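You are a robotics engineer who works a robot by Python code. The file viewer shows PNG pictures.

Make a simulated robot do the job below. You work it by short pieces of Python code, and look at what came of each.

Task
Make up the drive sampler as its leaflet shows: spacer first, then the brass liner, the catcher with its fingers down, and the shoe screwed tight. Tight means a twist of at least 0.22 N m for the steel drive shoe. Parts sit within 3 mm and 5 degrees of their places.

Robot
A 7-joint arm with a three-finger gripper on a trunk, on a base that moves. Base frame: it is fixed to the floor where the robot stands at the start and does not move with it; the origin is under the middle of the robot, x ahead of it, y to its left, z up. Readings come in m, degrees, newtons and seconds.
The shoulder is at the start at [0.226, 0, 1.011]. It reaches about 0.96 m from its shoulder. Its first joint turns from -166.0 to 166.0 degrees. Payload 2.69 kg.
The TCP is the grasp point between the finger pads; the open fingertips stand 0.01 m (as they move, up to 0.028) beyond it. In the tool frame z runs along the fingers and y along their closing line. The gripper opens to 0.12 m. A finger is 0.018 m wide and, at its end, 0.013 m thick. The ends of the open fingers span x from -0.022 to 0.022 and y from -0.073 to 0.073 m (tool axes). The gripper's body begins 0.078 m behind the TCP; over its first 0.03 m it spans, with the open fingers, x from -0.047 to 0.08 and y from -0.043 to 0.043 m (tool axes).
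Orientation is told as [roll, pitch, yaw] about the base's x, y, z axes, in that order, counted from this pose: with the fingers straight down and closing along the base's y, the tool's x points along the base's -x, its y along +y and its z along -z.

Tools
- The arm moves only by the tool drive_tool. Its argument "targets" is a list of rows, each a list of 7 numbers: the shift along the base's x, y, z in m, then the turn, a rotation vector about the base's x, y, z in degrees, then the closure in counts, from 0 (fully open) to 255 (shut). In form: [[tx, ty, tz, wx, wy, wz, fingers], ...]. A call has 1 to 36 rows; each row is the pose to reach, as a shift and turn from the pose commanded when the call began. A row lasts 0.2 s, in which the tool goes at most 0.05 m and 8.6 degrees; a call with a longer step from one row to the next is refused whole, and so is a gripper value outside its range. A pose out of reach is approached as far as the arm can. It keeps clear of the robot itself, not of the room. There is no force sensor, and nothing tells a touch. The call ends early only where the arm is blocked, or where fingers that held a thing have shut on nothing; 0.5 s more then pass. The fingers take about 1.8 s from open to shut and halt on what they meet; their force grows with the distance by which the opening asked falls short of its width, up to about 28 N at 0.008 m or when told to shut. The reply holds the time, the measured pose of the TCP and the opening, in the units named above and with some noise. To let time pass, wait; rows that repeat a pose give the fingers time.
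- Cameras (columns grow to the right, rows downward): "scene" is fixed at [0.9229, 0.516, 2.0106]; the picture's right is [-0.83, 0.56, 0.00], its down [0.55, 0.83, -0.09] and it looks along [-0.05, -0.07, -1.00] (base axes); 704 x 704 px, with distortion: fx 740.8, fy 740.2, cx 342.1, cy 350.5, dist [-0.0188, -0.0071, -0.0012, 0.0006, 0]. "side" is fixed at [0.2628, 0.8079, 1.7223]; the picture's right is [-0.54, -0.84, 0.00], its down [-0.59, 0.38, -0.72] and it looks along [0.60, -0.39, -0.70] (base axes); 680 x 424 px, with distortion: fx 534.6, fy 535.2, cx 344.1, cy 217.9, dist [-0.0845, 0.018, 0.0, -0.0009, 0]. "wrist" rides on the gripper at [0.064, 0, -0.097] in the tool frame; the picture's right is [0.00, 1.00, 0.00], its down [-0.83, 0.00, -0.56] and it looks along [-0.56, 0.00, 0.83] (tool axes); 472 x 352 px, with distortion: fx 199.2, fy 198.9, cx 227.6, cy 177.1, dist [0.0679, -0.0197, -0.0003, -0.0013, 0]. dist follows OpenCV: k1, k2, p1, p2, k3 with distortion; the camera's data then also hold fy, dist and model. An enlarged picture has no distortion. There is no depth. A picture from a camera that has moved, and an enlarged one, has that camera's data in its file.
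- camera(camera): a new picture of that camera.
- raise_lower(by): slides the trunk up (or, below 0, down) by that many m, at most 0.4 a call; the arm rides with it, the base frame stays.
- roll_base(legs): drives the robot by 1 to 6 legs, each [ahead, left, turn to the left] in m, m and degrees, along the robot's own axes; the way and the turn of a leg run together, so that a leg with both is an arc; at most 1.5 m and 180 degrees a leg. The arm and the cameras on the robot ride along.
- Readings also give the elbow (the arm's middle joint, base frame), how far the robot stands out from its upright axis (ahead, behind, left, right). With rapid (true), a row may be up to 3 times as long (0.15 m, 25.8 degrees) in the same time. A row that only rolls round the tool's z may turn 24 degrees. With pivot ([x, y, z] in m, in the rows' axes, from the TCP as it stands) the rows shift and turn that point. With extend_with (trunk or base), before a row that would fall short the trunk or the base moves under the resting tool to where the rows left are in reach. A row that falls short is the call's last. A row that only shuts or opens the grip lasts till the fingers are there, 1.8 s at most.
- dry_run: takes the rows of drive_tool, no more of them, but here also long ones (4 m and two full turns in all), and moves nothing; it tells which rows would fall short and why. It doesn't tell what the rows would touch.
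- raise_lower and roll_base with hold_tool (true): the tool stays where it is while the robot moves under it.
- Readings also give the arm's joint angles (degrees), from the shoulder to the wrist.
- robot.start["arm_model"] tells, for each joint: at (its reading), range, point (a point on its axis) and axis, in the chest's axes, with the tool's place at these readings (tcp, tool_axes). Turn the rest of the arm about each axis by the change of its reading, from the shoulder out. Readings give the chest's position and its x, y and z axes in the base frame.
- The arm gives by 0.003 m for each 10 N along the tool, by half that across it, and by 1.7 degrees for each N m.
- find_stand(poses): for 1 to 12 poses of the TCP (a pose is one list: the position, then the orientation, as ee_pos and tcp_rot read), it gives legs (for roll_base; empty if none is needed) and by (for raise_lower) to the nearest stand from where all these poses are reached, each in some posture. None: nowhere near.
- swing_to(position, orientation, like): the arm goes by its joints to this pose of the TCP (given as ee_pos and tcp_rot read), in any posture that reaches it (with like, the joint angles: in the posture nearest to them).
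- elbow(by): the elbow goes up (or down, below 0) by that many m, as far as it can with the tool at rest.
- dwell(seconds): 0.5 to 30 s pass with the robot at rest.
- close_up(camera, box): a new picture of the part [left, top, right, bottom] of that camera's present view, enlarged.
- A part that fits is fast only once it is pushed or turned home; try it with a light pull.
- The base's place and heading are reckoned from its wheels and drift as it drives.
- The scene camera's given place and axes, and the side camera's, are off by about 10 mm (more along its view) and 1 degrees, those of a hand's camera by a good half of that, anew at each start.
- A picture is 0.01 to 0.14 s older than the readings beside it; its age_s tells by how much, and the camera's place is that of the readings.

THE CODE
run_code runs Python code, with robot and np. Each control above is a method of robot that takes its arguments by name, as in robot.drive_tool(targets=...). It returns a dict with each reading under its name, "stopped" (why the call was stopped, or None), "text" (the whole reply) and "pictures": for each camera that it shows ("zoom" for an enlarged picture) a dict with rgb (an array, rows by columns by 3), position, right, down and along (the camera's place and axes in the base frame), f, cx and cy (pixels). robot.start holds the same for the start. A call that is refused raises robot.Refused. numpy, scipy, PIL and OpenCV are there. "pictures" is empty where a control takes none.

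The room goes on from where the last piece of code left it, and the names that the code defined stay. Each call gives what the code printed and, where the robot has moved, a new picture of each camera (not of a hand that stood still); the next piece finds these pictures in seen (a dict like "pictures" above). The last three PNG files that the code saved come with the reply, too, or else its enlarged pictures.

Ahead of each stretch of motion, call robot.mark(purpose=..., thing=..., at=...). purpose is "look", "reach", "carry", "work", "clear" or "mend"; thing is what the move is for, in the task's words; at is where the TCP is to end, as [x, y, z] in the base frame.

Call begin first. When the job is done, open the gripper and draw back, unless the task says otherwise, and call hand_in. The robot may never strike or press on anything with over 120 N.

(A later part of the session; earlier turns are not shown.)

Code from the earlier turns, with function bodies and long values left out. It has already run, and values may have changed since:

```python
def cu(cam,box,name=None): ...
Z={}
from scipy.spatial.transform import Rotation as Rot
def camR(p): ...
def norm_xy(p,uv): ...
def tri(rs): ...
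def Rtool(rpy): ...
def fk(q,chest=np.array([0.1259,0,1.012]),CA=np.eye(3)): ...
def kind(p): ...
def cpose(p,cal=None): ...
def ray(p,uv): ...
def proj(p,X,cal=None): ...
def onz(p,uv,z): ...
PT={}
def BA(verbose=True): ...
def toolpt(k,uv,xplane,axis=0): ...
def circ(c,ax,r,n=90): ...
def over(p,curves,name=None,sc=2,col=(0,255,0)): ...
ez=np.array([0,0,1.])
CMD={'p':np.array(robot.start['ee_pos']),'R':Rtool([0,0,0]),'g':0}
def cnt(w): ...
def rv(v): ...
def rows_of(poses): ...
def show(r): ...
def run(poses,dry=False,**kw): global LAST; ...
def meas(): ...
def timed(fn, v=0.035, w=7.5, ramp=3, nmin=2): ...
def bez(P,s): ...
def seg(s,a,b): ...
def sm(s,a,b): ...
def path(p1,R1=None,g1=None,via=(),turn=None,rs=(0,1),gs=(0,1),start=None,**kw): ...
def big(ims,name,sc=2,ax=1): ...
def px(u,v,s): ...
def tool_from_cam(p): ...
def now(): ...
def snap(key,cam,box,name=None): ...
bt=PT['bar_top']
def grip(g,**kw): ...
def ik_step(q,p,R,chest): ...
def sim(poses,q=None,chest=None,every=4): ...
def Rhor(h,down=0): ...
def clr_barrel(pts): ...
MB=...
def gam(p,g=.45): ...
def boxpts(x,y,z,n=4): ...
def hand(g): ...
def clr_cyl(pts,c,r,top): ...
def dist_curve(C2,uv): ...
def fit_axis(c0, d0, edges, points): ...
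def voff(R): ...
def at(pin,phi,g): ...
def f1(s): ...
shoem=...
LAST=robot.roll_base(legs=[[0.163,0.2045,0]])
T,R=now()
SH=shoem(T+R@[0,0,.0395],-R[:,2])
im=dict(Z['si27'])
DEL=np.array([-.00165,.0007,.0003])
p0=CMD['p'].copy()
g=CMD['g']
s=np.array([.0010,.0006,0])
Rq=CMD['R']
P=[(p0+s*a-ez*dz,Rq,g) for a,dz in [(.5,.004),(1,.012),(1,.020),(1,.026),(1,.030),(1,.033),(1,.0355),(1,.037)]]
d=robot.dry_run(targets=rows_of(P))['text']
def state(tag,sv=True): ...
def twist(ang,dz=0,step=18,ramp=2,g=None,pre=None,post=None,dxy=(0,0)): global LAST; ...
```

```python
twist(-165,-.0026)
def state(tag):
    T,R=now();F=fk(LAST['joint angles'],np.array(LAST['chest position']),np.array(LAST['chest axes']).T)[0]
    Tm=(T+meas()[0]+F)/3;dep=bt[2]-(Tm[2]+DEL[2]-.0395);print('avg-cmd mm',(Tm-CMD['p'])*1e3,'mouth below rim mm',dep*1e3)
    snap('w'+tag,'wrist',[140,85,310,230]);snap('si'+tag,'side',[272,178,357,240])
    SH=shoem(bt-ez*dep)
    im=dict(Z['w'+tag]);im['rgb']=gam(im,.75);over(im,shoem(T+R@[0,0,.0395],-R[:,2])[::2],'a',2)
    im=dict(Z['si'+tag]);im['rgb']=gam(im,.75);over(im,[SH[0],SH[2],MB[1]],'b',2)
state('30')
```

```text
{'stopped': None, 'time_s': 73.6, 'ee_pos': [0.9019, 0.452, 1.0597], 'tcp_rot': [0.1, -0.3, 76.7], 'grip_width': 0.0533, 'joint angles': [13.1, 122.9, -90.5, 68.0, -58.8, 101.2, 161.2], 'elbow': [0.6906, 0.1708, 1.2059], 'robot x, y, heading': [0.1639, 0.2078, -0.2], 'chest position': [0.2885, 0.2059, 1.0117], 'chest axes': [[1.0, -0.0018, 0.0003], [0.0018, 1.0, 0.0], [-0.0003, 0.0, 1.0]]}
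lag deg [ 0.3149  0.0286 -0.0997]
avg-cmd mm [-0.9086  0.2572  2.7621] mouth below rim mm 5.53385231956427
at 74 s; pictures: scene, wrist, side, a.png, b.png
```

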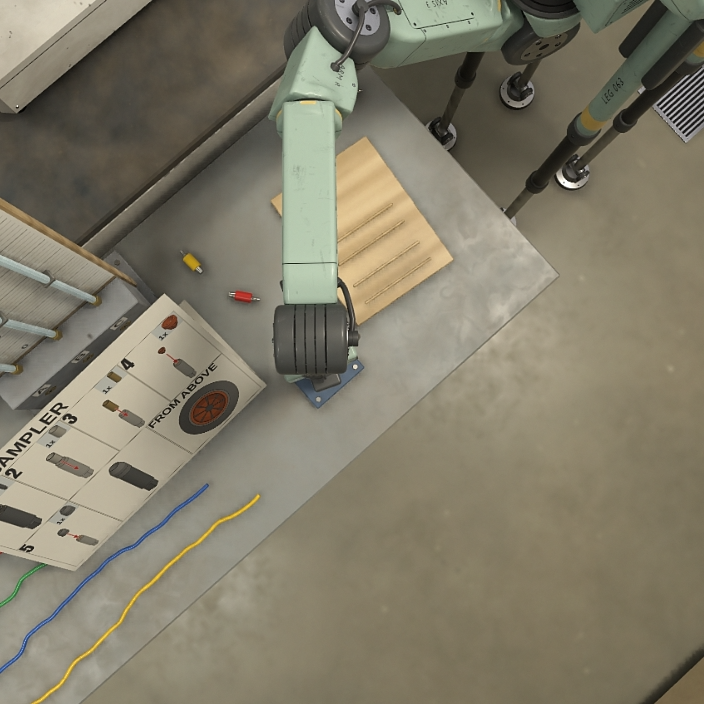

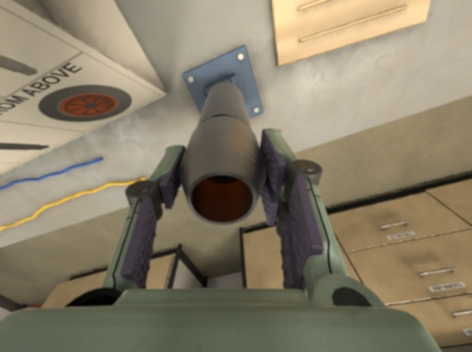

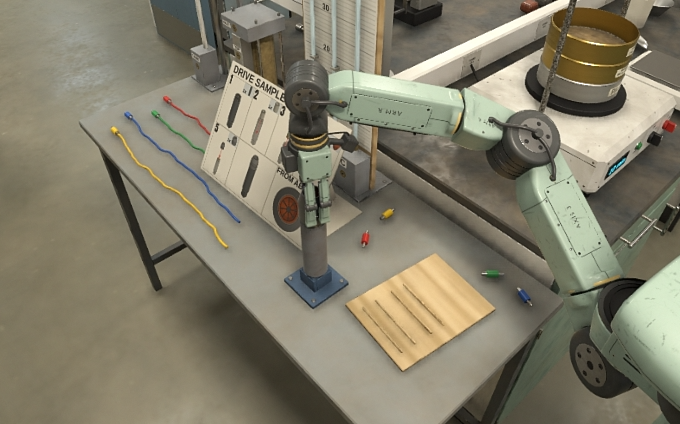

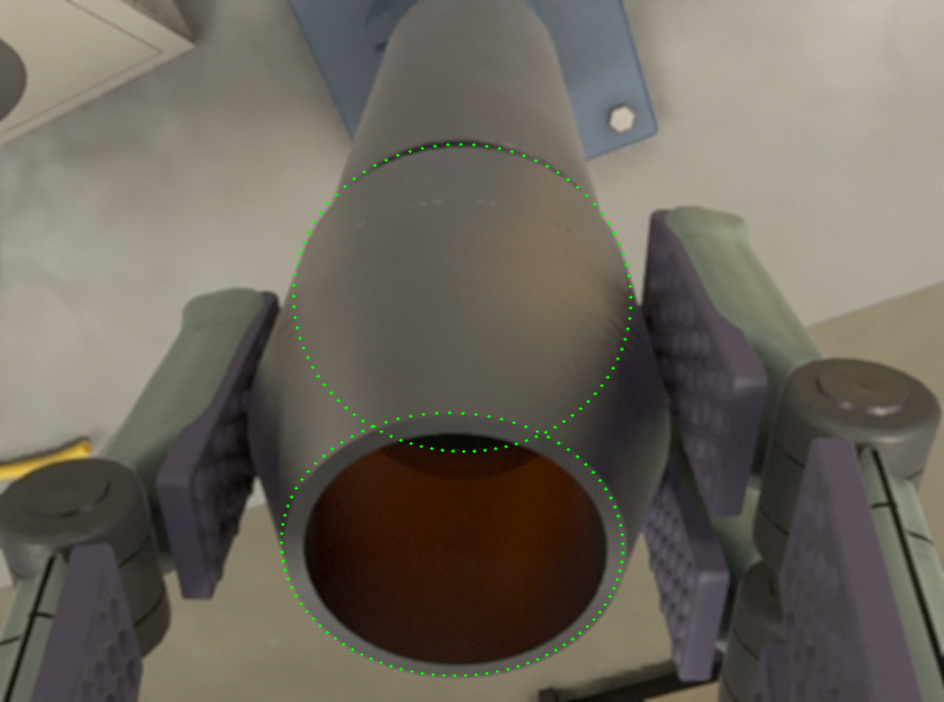

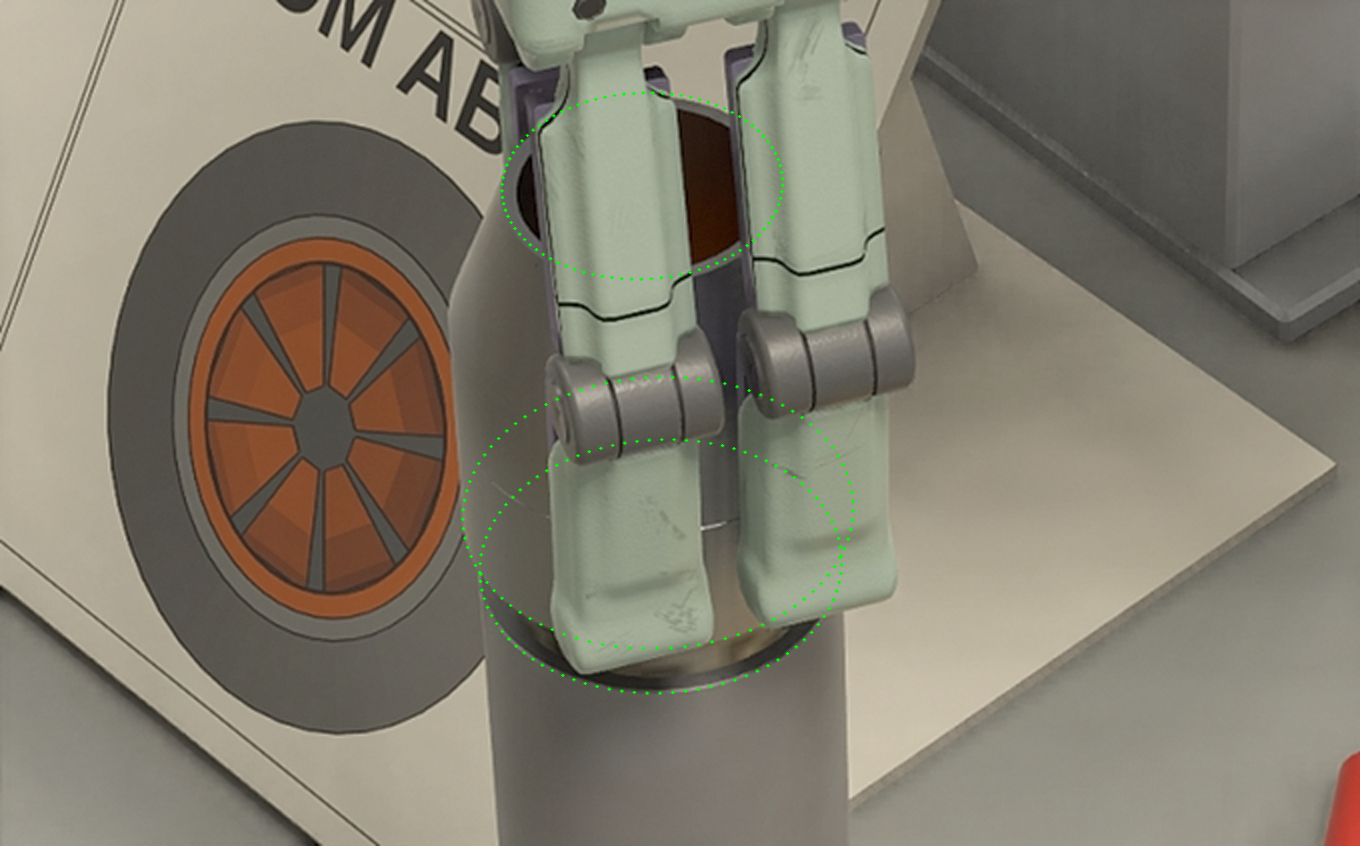

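```python
twist(326,+.0027,step=22,g=cnt(.068))
print('q7',LAST['joint angles'][6])
twist(-326,-.0046,g=cnt(.044))
state('31')
```

```text
{'stopped': None, 'time_s': 78.0, 'ee_pos': [0.902, 0.4523, 1.0592], 'tcp_rot': [0.3, 0.1, 42.8], 'grip_width': 0.0682, 'joint angles': [10.2, 108.9, -70.4, 67.6, -78.3, 114.7, -159.7], 'elbow': [0.7234, 0.1804, 1.1377], 'robot x, y, heading': [0.1639, 0.2078, -0.2], 'chest position': [0.2884, 0.2061, 1.0117], 'chest axes': [[1.0, -0.0019, -0.0001], [0.0019, 1.0, 0.0], [0.0001, 0.0, 1.0]]}
lag deg [ 0.1522  0.2772 -0.0003]
q7 -159.7
{'stopped': None, 'time_s': 83.4, 'ee_pos': [0.9015, 0.4519, 1.0579], 'tcp_rot': [0.2, 0.2, 76.6], 'grip_width': 0.0533, 'joint angles': [12.8, 120.6, -87.8, 68.0, -61.7, 103.1, 162.2], 'elbow': [0.6988, 0.1712, 1.198], 'robot x, y, heading': [0.1639, 0.2078, -0.2], 'chest position': [0.2881, 0.206, 1.012], 'chest axes': [[1.0, -0.0018, 0.0003], [0.0018, 1.0, 0.0001], [-0.0003, -0.0001, 1.0]]}
lag deg [-0.1486  0.2406 -0.2003]
avg-cmd mm [-1.5599  0.4698  1.5703] mouth below rim mm 8.625708870255488
at 83 s; pictures: scene, wrist, side, a.png, b.png
```

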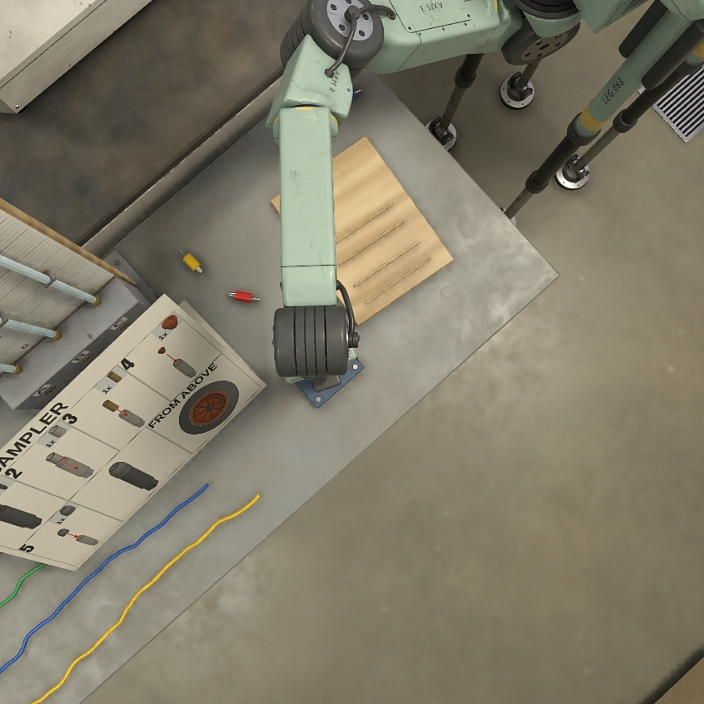

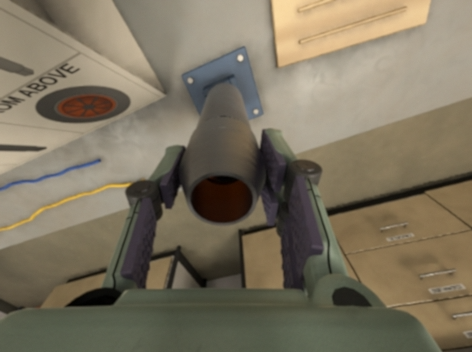

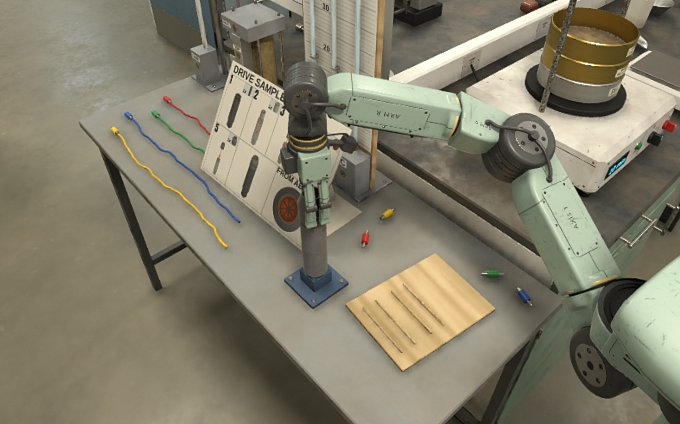

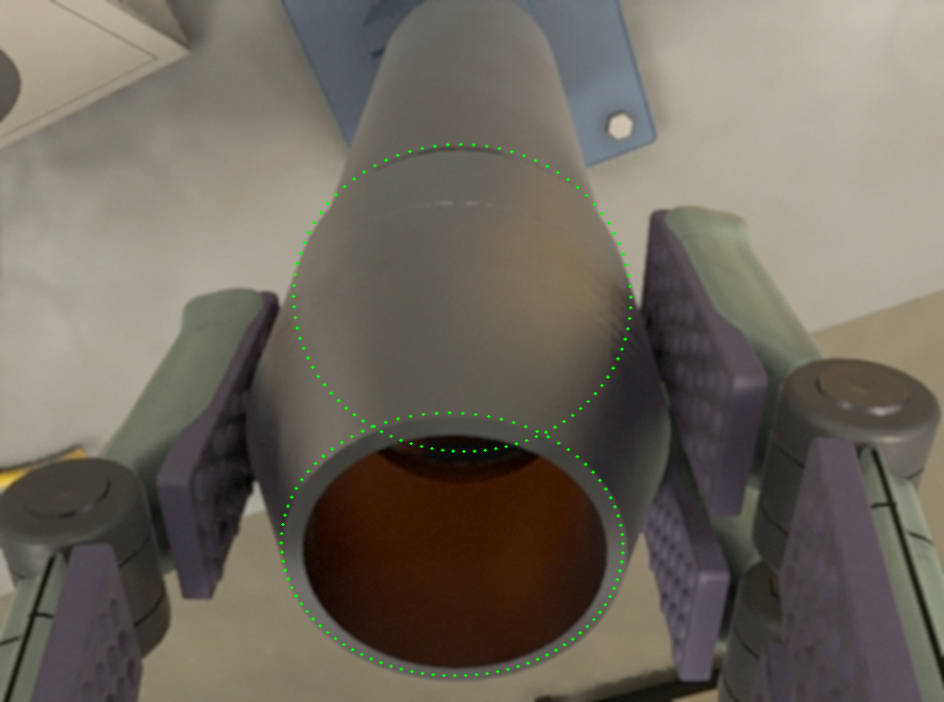

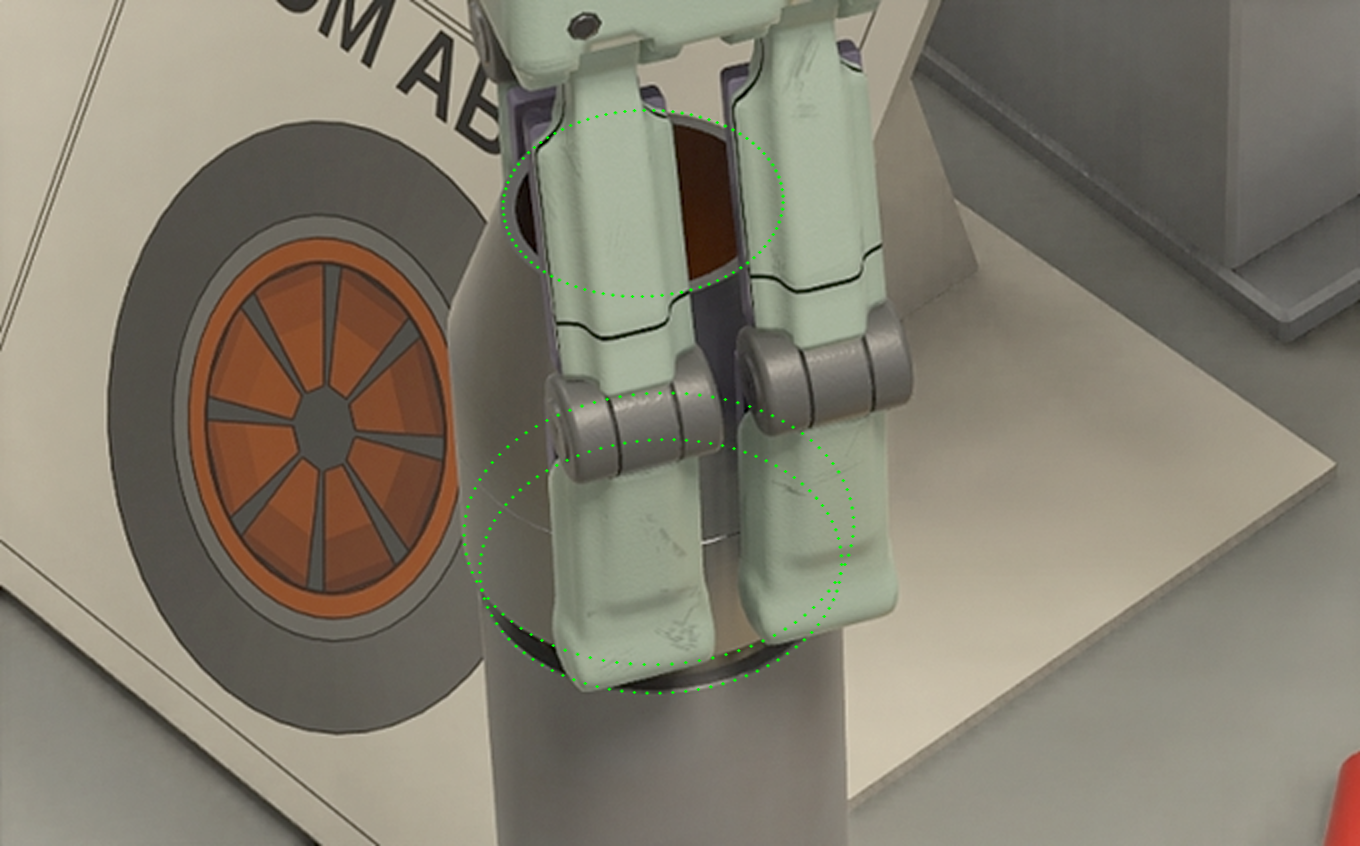

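```python
twist(326,+.0017,step=22,g=cnt(.068),dxy=(-.0007,0))
twist(-326,-.0036,g=cnt(.049))
state('32')
```

```text
{'stopped': None, 'time_s': 87.9, 'ee_pos': [0.9014, 0.452, 1.0589], 'tcp_rot': [0.4, 0.3, 42.9], 'grip_width': 0.068, 'joint angles': [10.8, 109.5, -71.8, 68.2, -77.0, 113.5, -159.7], 'elbow': [0.7257, 0.1763, 1.1432], 'robot x, y, heading': [0.1639, 0.2078, -0.2], 'chest position': [0.2878, 0.2064, 1.0117], 'chest axes': [[1.0, -0.0019, 0.0], [0.0019, 1.0, 0.0], [0.0, 0.0, 1.0]]}
lag deg [0.0892 0.492  0.099 ]
{'stopped': None, 'time_s': 93.2, 'ee_pos': [0.9015, 0.452, 1.055], 'tcp_rot': [-0.1, -0.1, 76.4], 'grip_width': 0.0534, 'joint angles': [13.2, 122.9, -91.0, 68.8, -58.7, 100.6, 161.7], 'elbow': [0.6881, 0.1707, 1.2051], 'robot x, y, heading': [0.1639, 0.2078, -0.2], 'chest position': [0.2874, 0.2056, 1.0106], 'chest axes': [[1.0, -0.0019, 0.0001], [0.0019, 1.0, 0.0002], [-0.0001, -0.0002, 1.0]]}
lag deg [ 0.0741 -0.1205 -0.4001]
avg-cmd mm [-0.9618  0.5163  0.7185] mouth below rim mm 11.377502972691245
at 93 s; pictures: scene, wrist, side, a.png, b.png
```

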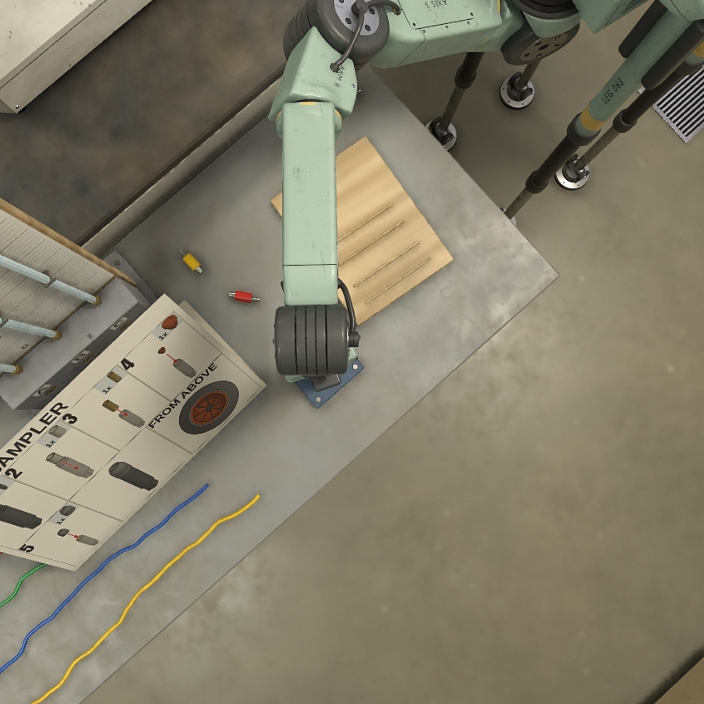

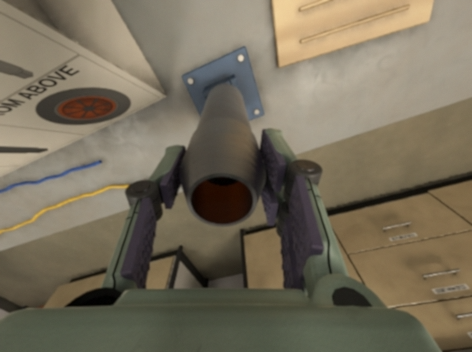

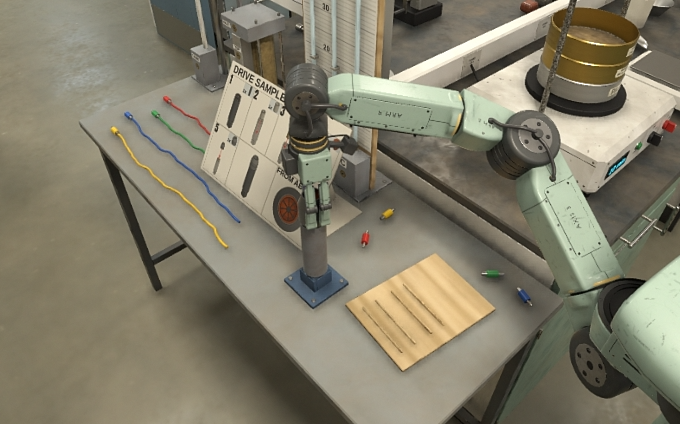

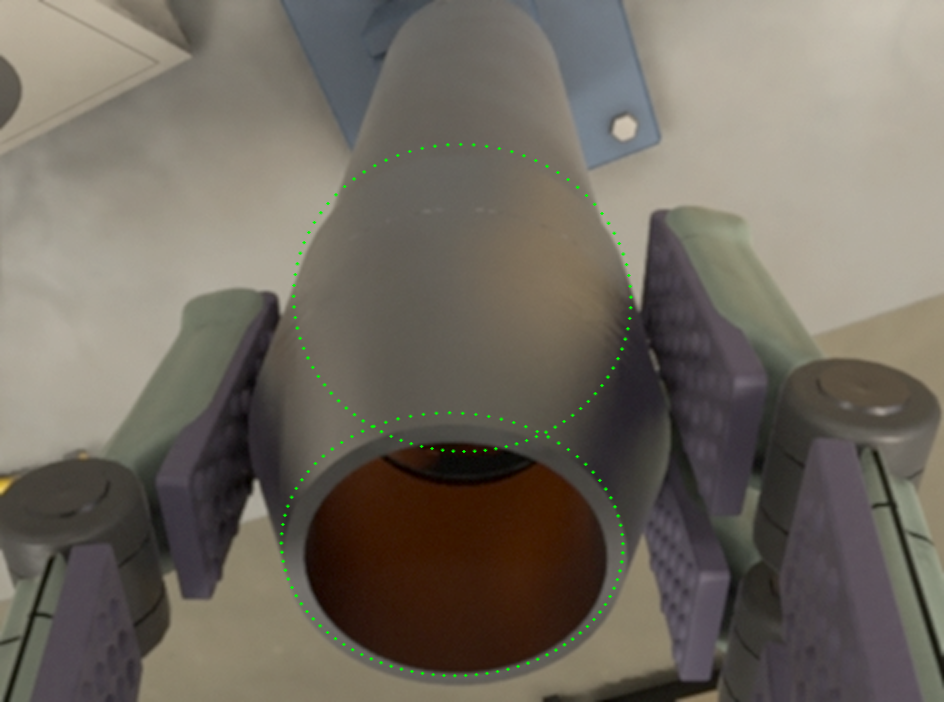

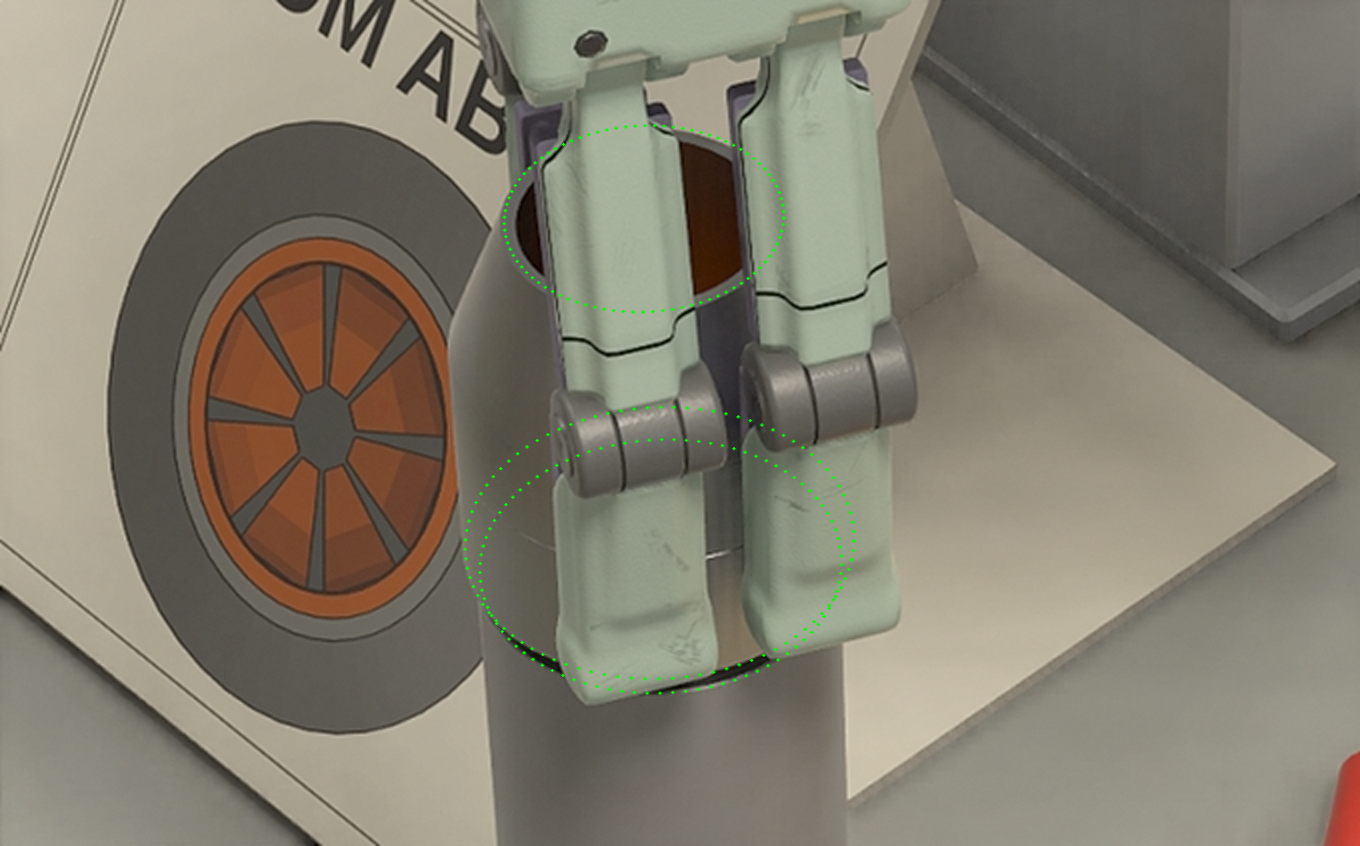

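```python
twist(326,+.0010,step=22,g=cnt(.068),dxy=(.0002,.0002))
twist(-326,-.0033,g=cnt(.049),ramp=3)
state('33')
```

```text
{'stopped': None, 'time_s': 97.7, 'ee_pos': [0.9019, 0.4525, 1.0549], 'tcp_rot': [0.4, 0.2, 43.0], 'grip_width': 0.0681, 'joint angles': [11.1, 110.4, -73.4, 68.2, -75.6, 112.4, -159.9], 'elbow': [0.7205, 0.1741, 1.1429], 'robot x, y, heading': [0.1639, 0.2078, -0.2], 'chest position': [0.2875, 0.2058, 1.0107], 'chest axes': [[1.0, -0.0019, 0.0], [0.0019, 1.0, 0.0], [0.0, 0.0, 1.0]]}
lag deg [0.1569 0.4188 0.1993]
{'stopped': None, 'time_s': 103.1, 'ee_pos': [0.9027, 0.4523, 1.0507], 'tcp_rot': [-0.1, -0.1, 76.5], 'grip_width': 0.0532, 'joint angles': [13.3, 121.7, -89.7, 69.1, -60.1, 100.9, 162.2], 'elbow': [0.693, 0.1692, 1.1996], 'robot x, y, heading': [0.1639, 0.2078, -0.2], 'chest position': [0.2879, 0.2057, 1.0122], 'chest axes': [[1.0, -0.0019, 0.0002], [0.0019, 1.0, 0.0001], [-0.0002, -0.0001, 1.0]]}
lag deg [ 0.0742 -0.1204 -0.3001]
avg-cmd mm [-0.3841  0.6817 -0.0647] mouth below rim mm 14.460718988487109
at 103 s; pictures: scene, wrist, side, a.png, b.png
```

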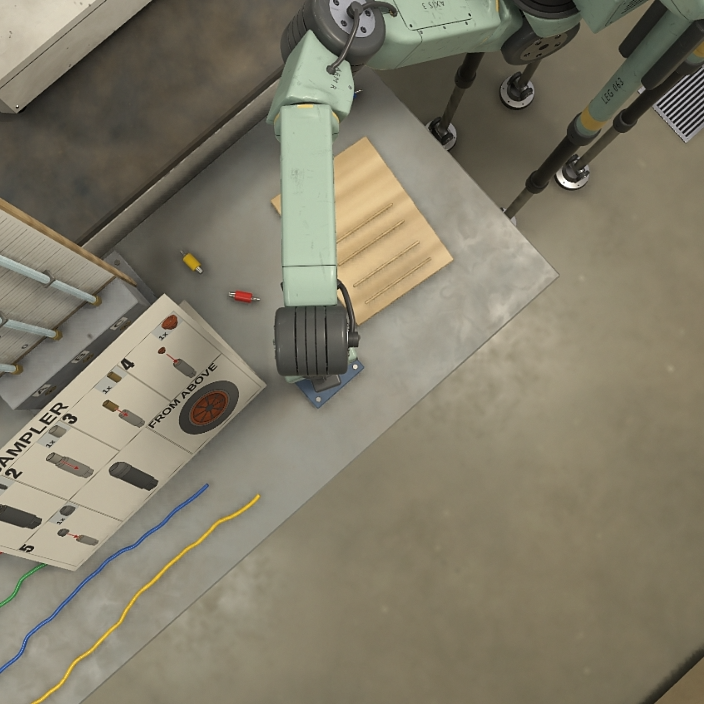

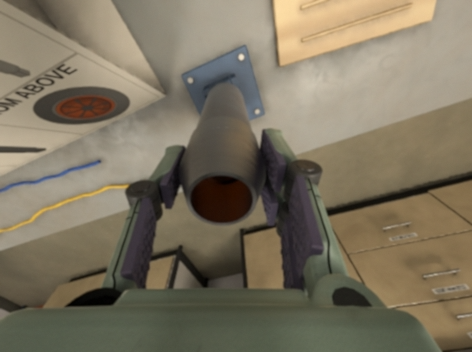

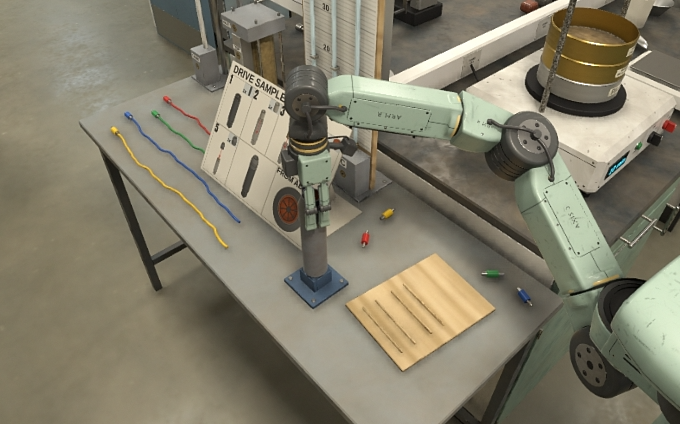

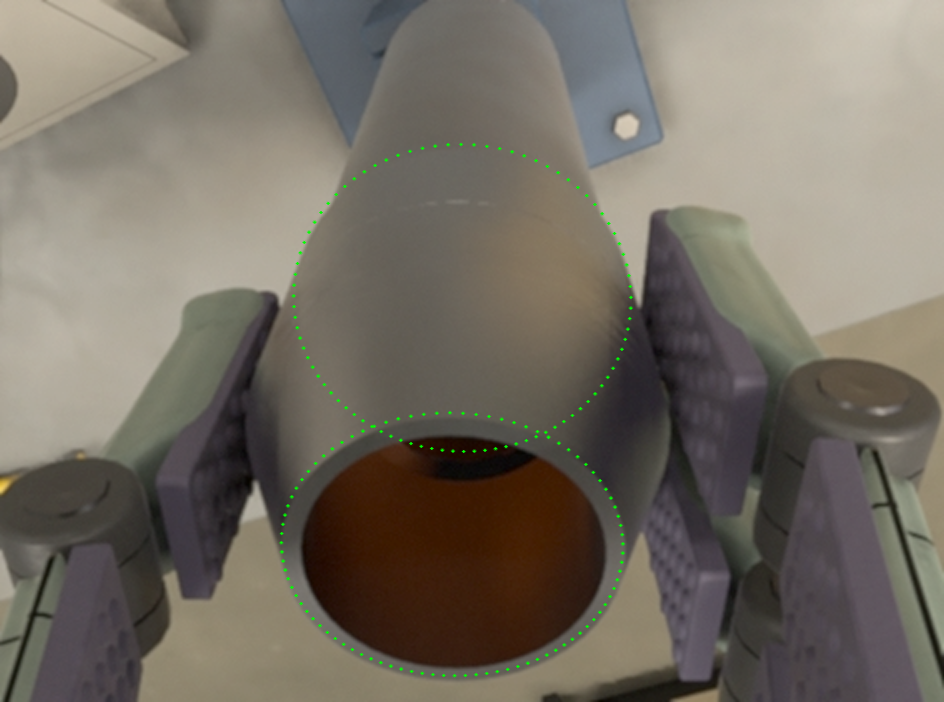

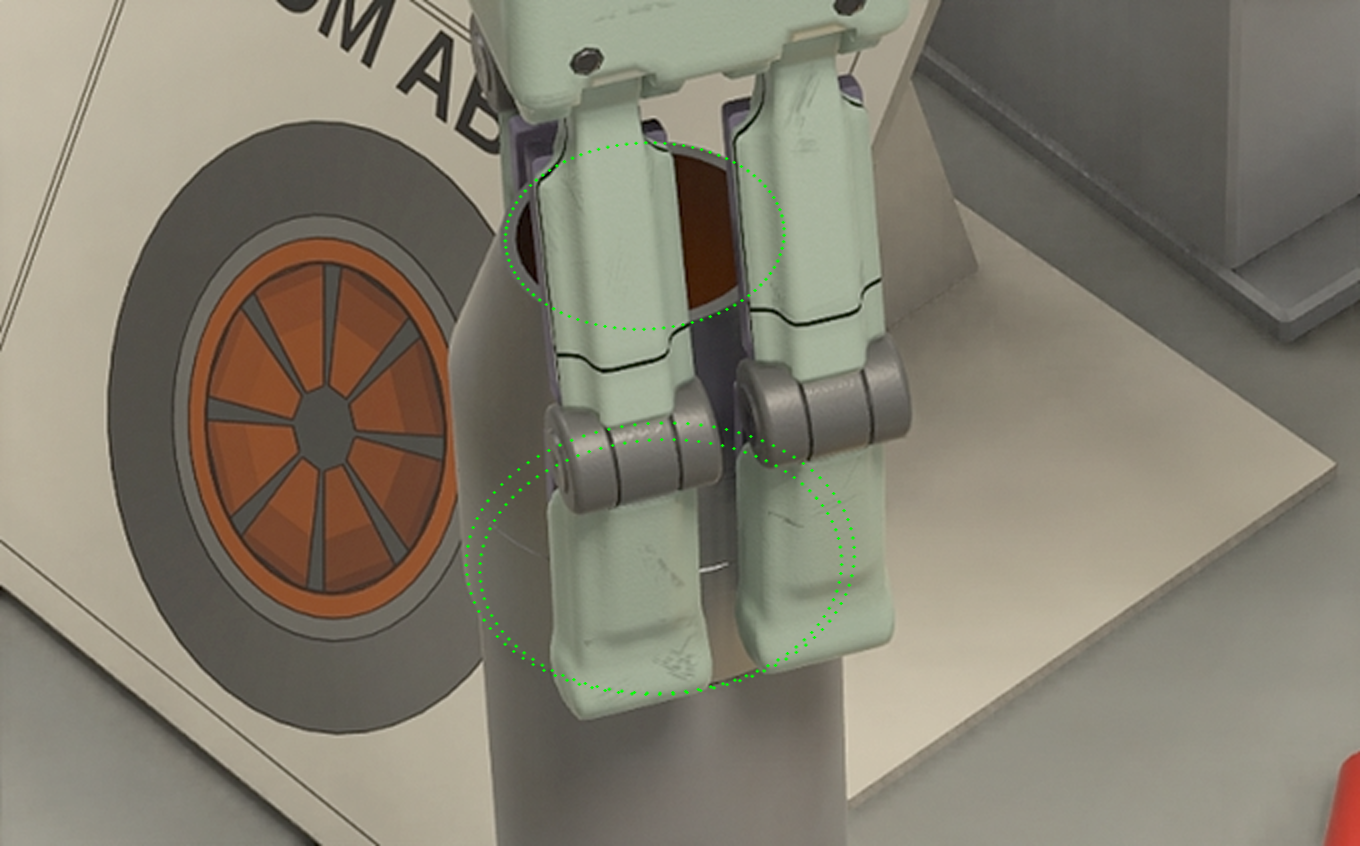

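```python
twist(300,+.0002,step=22,g=cnt(.068))
def lag(): return np.degrees(Rot.from_matrix(meas()[1]@CMD['R'].T).as_rotvec())[2]
tot=0
for a in (100,50,50,50,50):
    twist(-a,-.0032*a/360,g=cnt(.049),step=15,ramp=1);tot+=a
    if lag()>0.25 or LAST['stopped']: break
print('turned',tot);state('34')
```

```text
{'stopped': None, 'time_s': 107.3, 'ee_pos': [0.9022, 0.4521, 1.053], 'tcp_rot': [0.3, 0.3, 17.0], 'grip_width': 0.068, 'joint angles': [11.4, 110.8, -74.2, 68.6, -74.7, 111.5, -133.9], 'elbow': [0.7204, 0.1721, 1.1486], 'robot x, y, heading': [0.1639, 0.2078, -0.2], 'chest position': [0.2885, 0.2061, 1.0108], 'chest axes': [[1.0, -0.0019, -0.0001], [0.0019, 1.0, 0.0], [0.0001, 0.0, 1.0]]}
lag deg [0.1998 0.3743 0.1992]
{'stopped': None, 'time_s': 109.9, 'ee_pos': [0.9016, 0.4526, 1.0512], 'tcp_rot': [0.2, 0.1, -83.5], 'grip_width': 0.053, 'joint angles': [13.2, 117.3, -83.3, 69.4, -66.1, 104.8, -35.7], 'elbow': [0.7071, 0.1663, 1.1781], 'robot x, y, heading': [0.1639, 0.2078, -0.2], 'chest position': [0.2883, 0.206, 1.0108], 'chest axes': [[1.0, -0.0019, 0.0002], [0.0019, 1.0, 0.0001], [-0.0002, -0.0001, 1.0]]}
lag deg [ 0.1225 -0.1871 -0.3002]
{'stopped': None, 'time_s': 111.3, 'ee_pos': [0.9025, 0.4527, 1.0508], 'tcp_rot': [0.2, 0.3, -133.2], 'grip_width': 0.053, 'joint angles': [13.4, 119.1, -86.0, 69.6, -63.8, 103.0, 13.2], 'elbow': [0.7014, 0.1669, 1.1941], 'robot x, y, heading': [0.1638, 0.2078, -0.2], 'chest position': [0.2874, 0.205, 1.0109], 'chest axes': [[1.0, -0.0019, 0.0], [0.0019, 1.0, 0.0], [0.0, 0.0, 1.0]]}
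lag deg [ 0.0818 -0.3512 -0.0005]
{'stopped': None, 'time_s': 112.6, 'ee_pos': [0.9028, 0.4527, 1.0506], 'tcp_rot': [-0.1, 0.4, 177.2], 'grip_width': 0.053, 'joint angles': [13.3, 118.3, -84.8, 69.6, -64.9, 103.7, 63.4], 'elbow': [0.7001, 0.1707, 1.1847], 'robot x, y, heading': [0.1639, 0.2078, -0.2], 'chest position': [0.2875, 0.2049, 1.0107], 'chest axes': [[1.0, -0.0019, 0.0], [0.0019, 1.0, 0.0001], [0.0, -0.0001, 1.0]]}
lag deg [ 0.0789 -0.4047  0.4003]
turned 200
avg-cmd mm [-0.718   0.1846  0.1555] mouth below rim mm 15.81829511401378
at 113 s; pictures: scene, wrist, side, a.png, b.png
```

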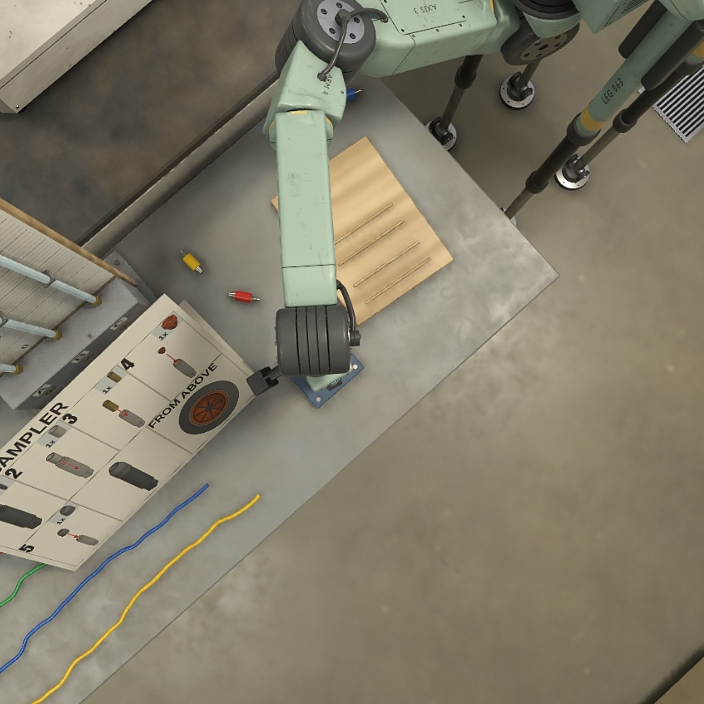

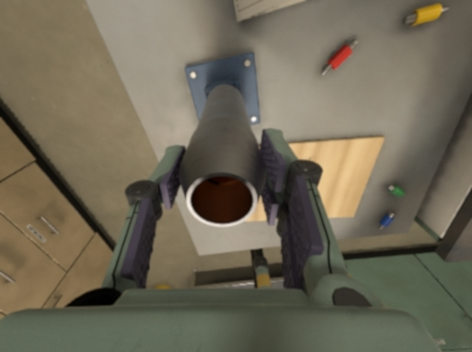

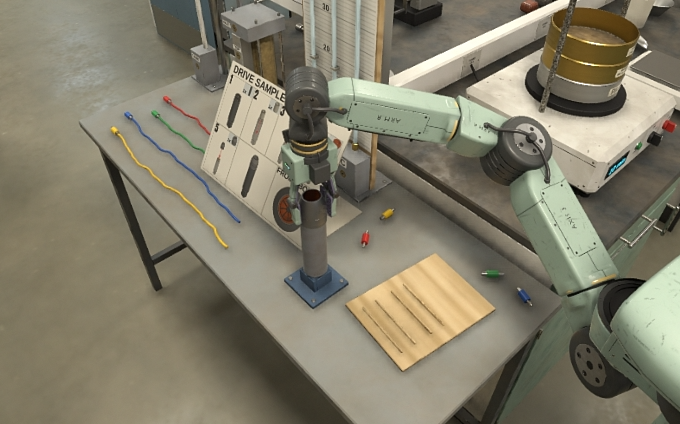

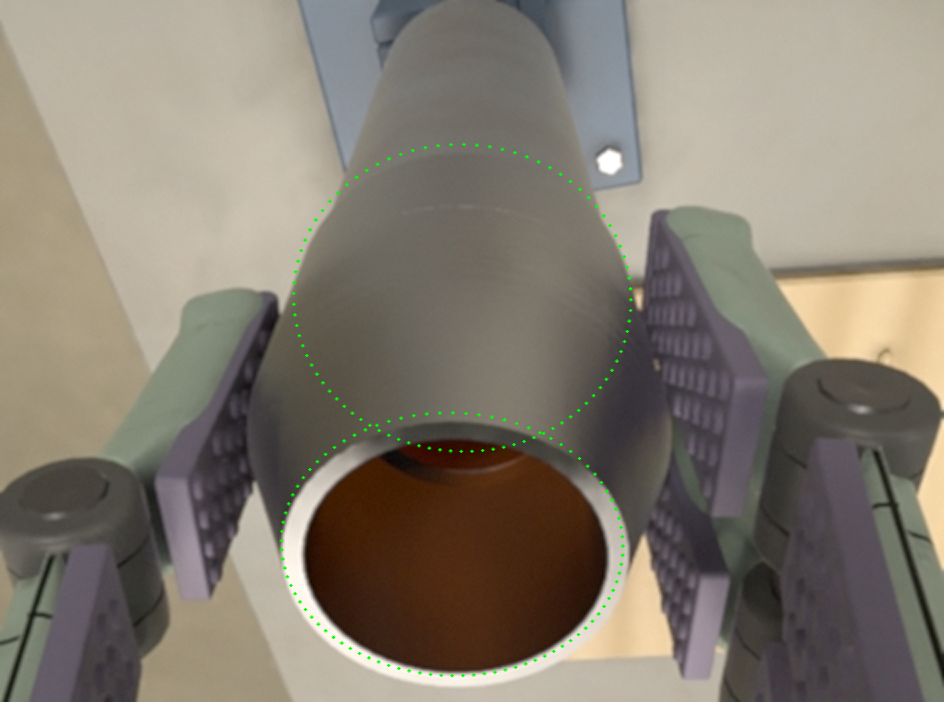

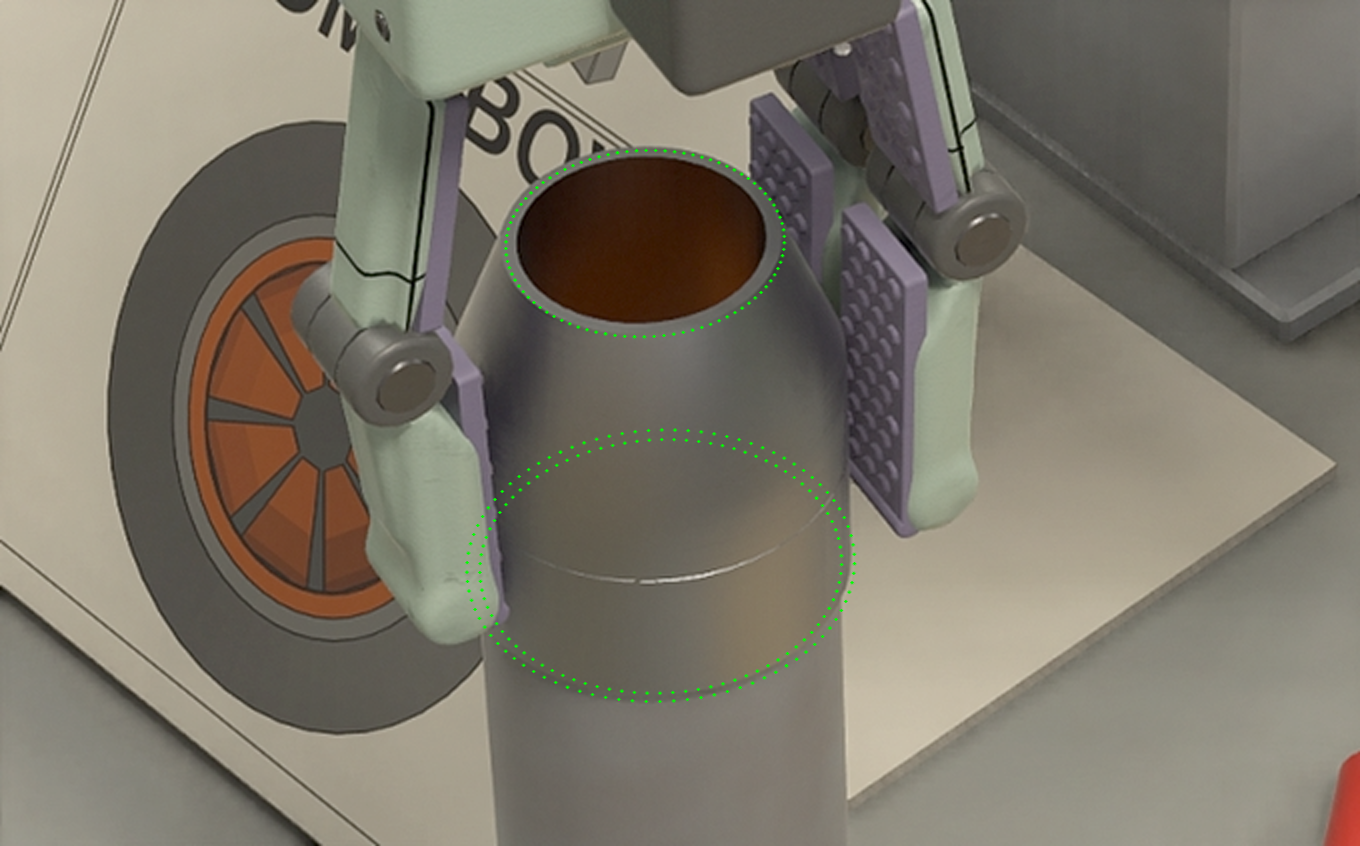

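```python
twist(-20,0,g=cnt(.044),step=6,ramp=1);state('35')
```

```text
{'stopped': None, 'time_s': 114.4, 'ee_pos': [0.9023, 0.4528, 1.0503], 'tcp_rot': [-0.2, 0.4, 157.6], 'grip_width': 0.053, 'joint angles': [13.6, 119.9, -87.0, 69.9, -62.7, 102.1, 82.4], 'elbow': [0.699, 0.1665, 1.1938], 'robot x, y, heading': [0.1639, 0.2078, -0.2], 'chest position': [0.2876, 0.2051, 1.0106], 'chest axes': [[1.0, -0.0017, -0.0002], [0.0017, 1.0, -0.0001], [0.0002, 0.0001, 1.0]]}
lag deg [ 0.0294 -0.4463  0.8007]
avg-cmd mm [-1.6397  0.4974 -0.2024] mouth below rim mm 16.176170539664135
at 114 s; pictures: scene, wrist, side, a.png, b.png
```

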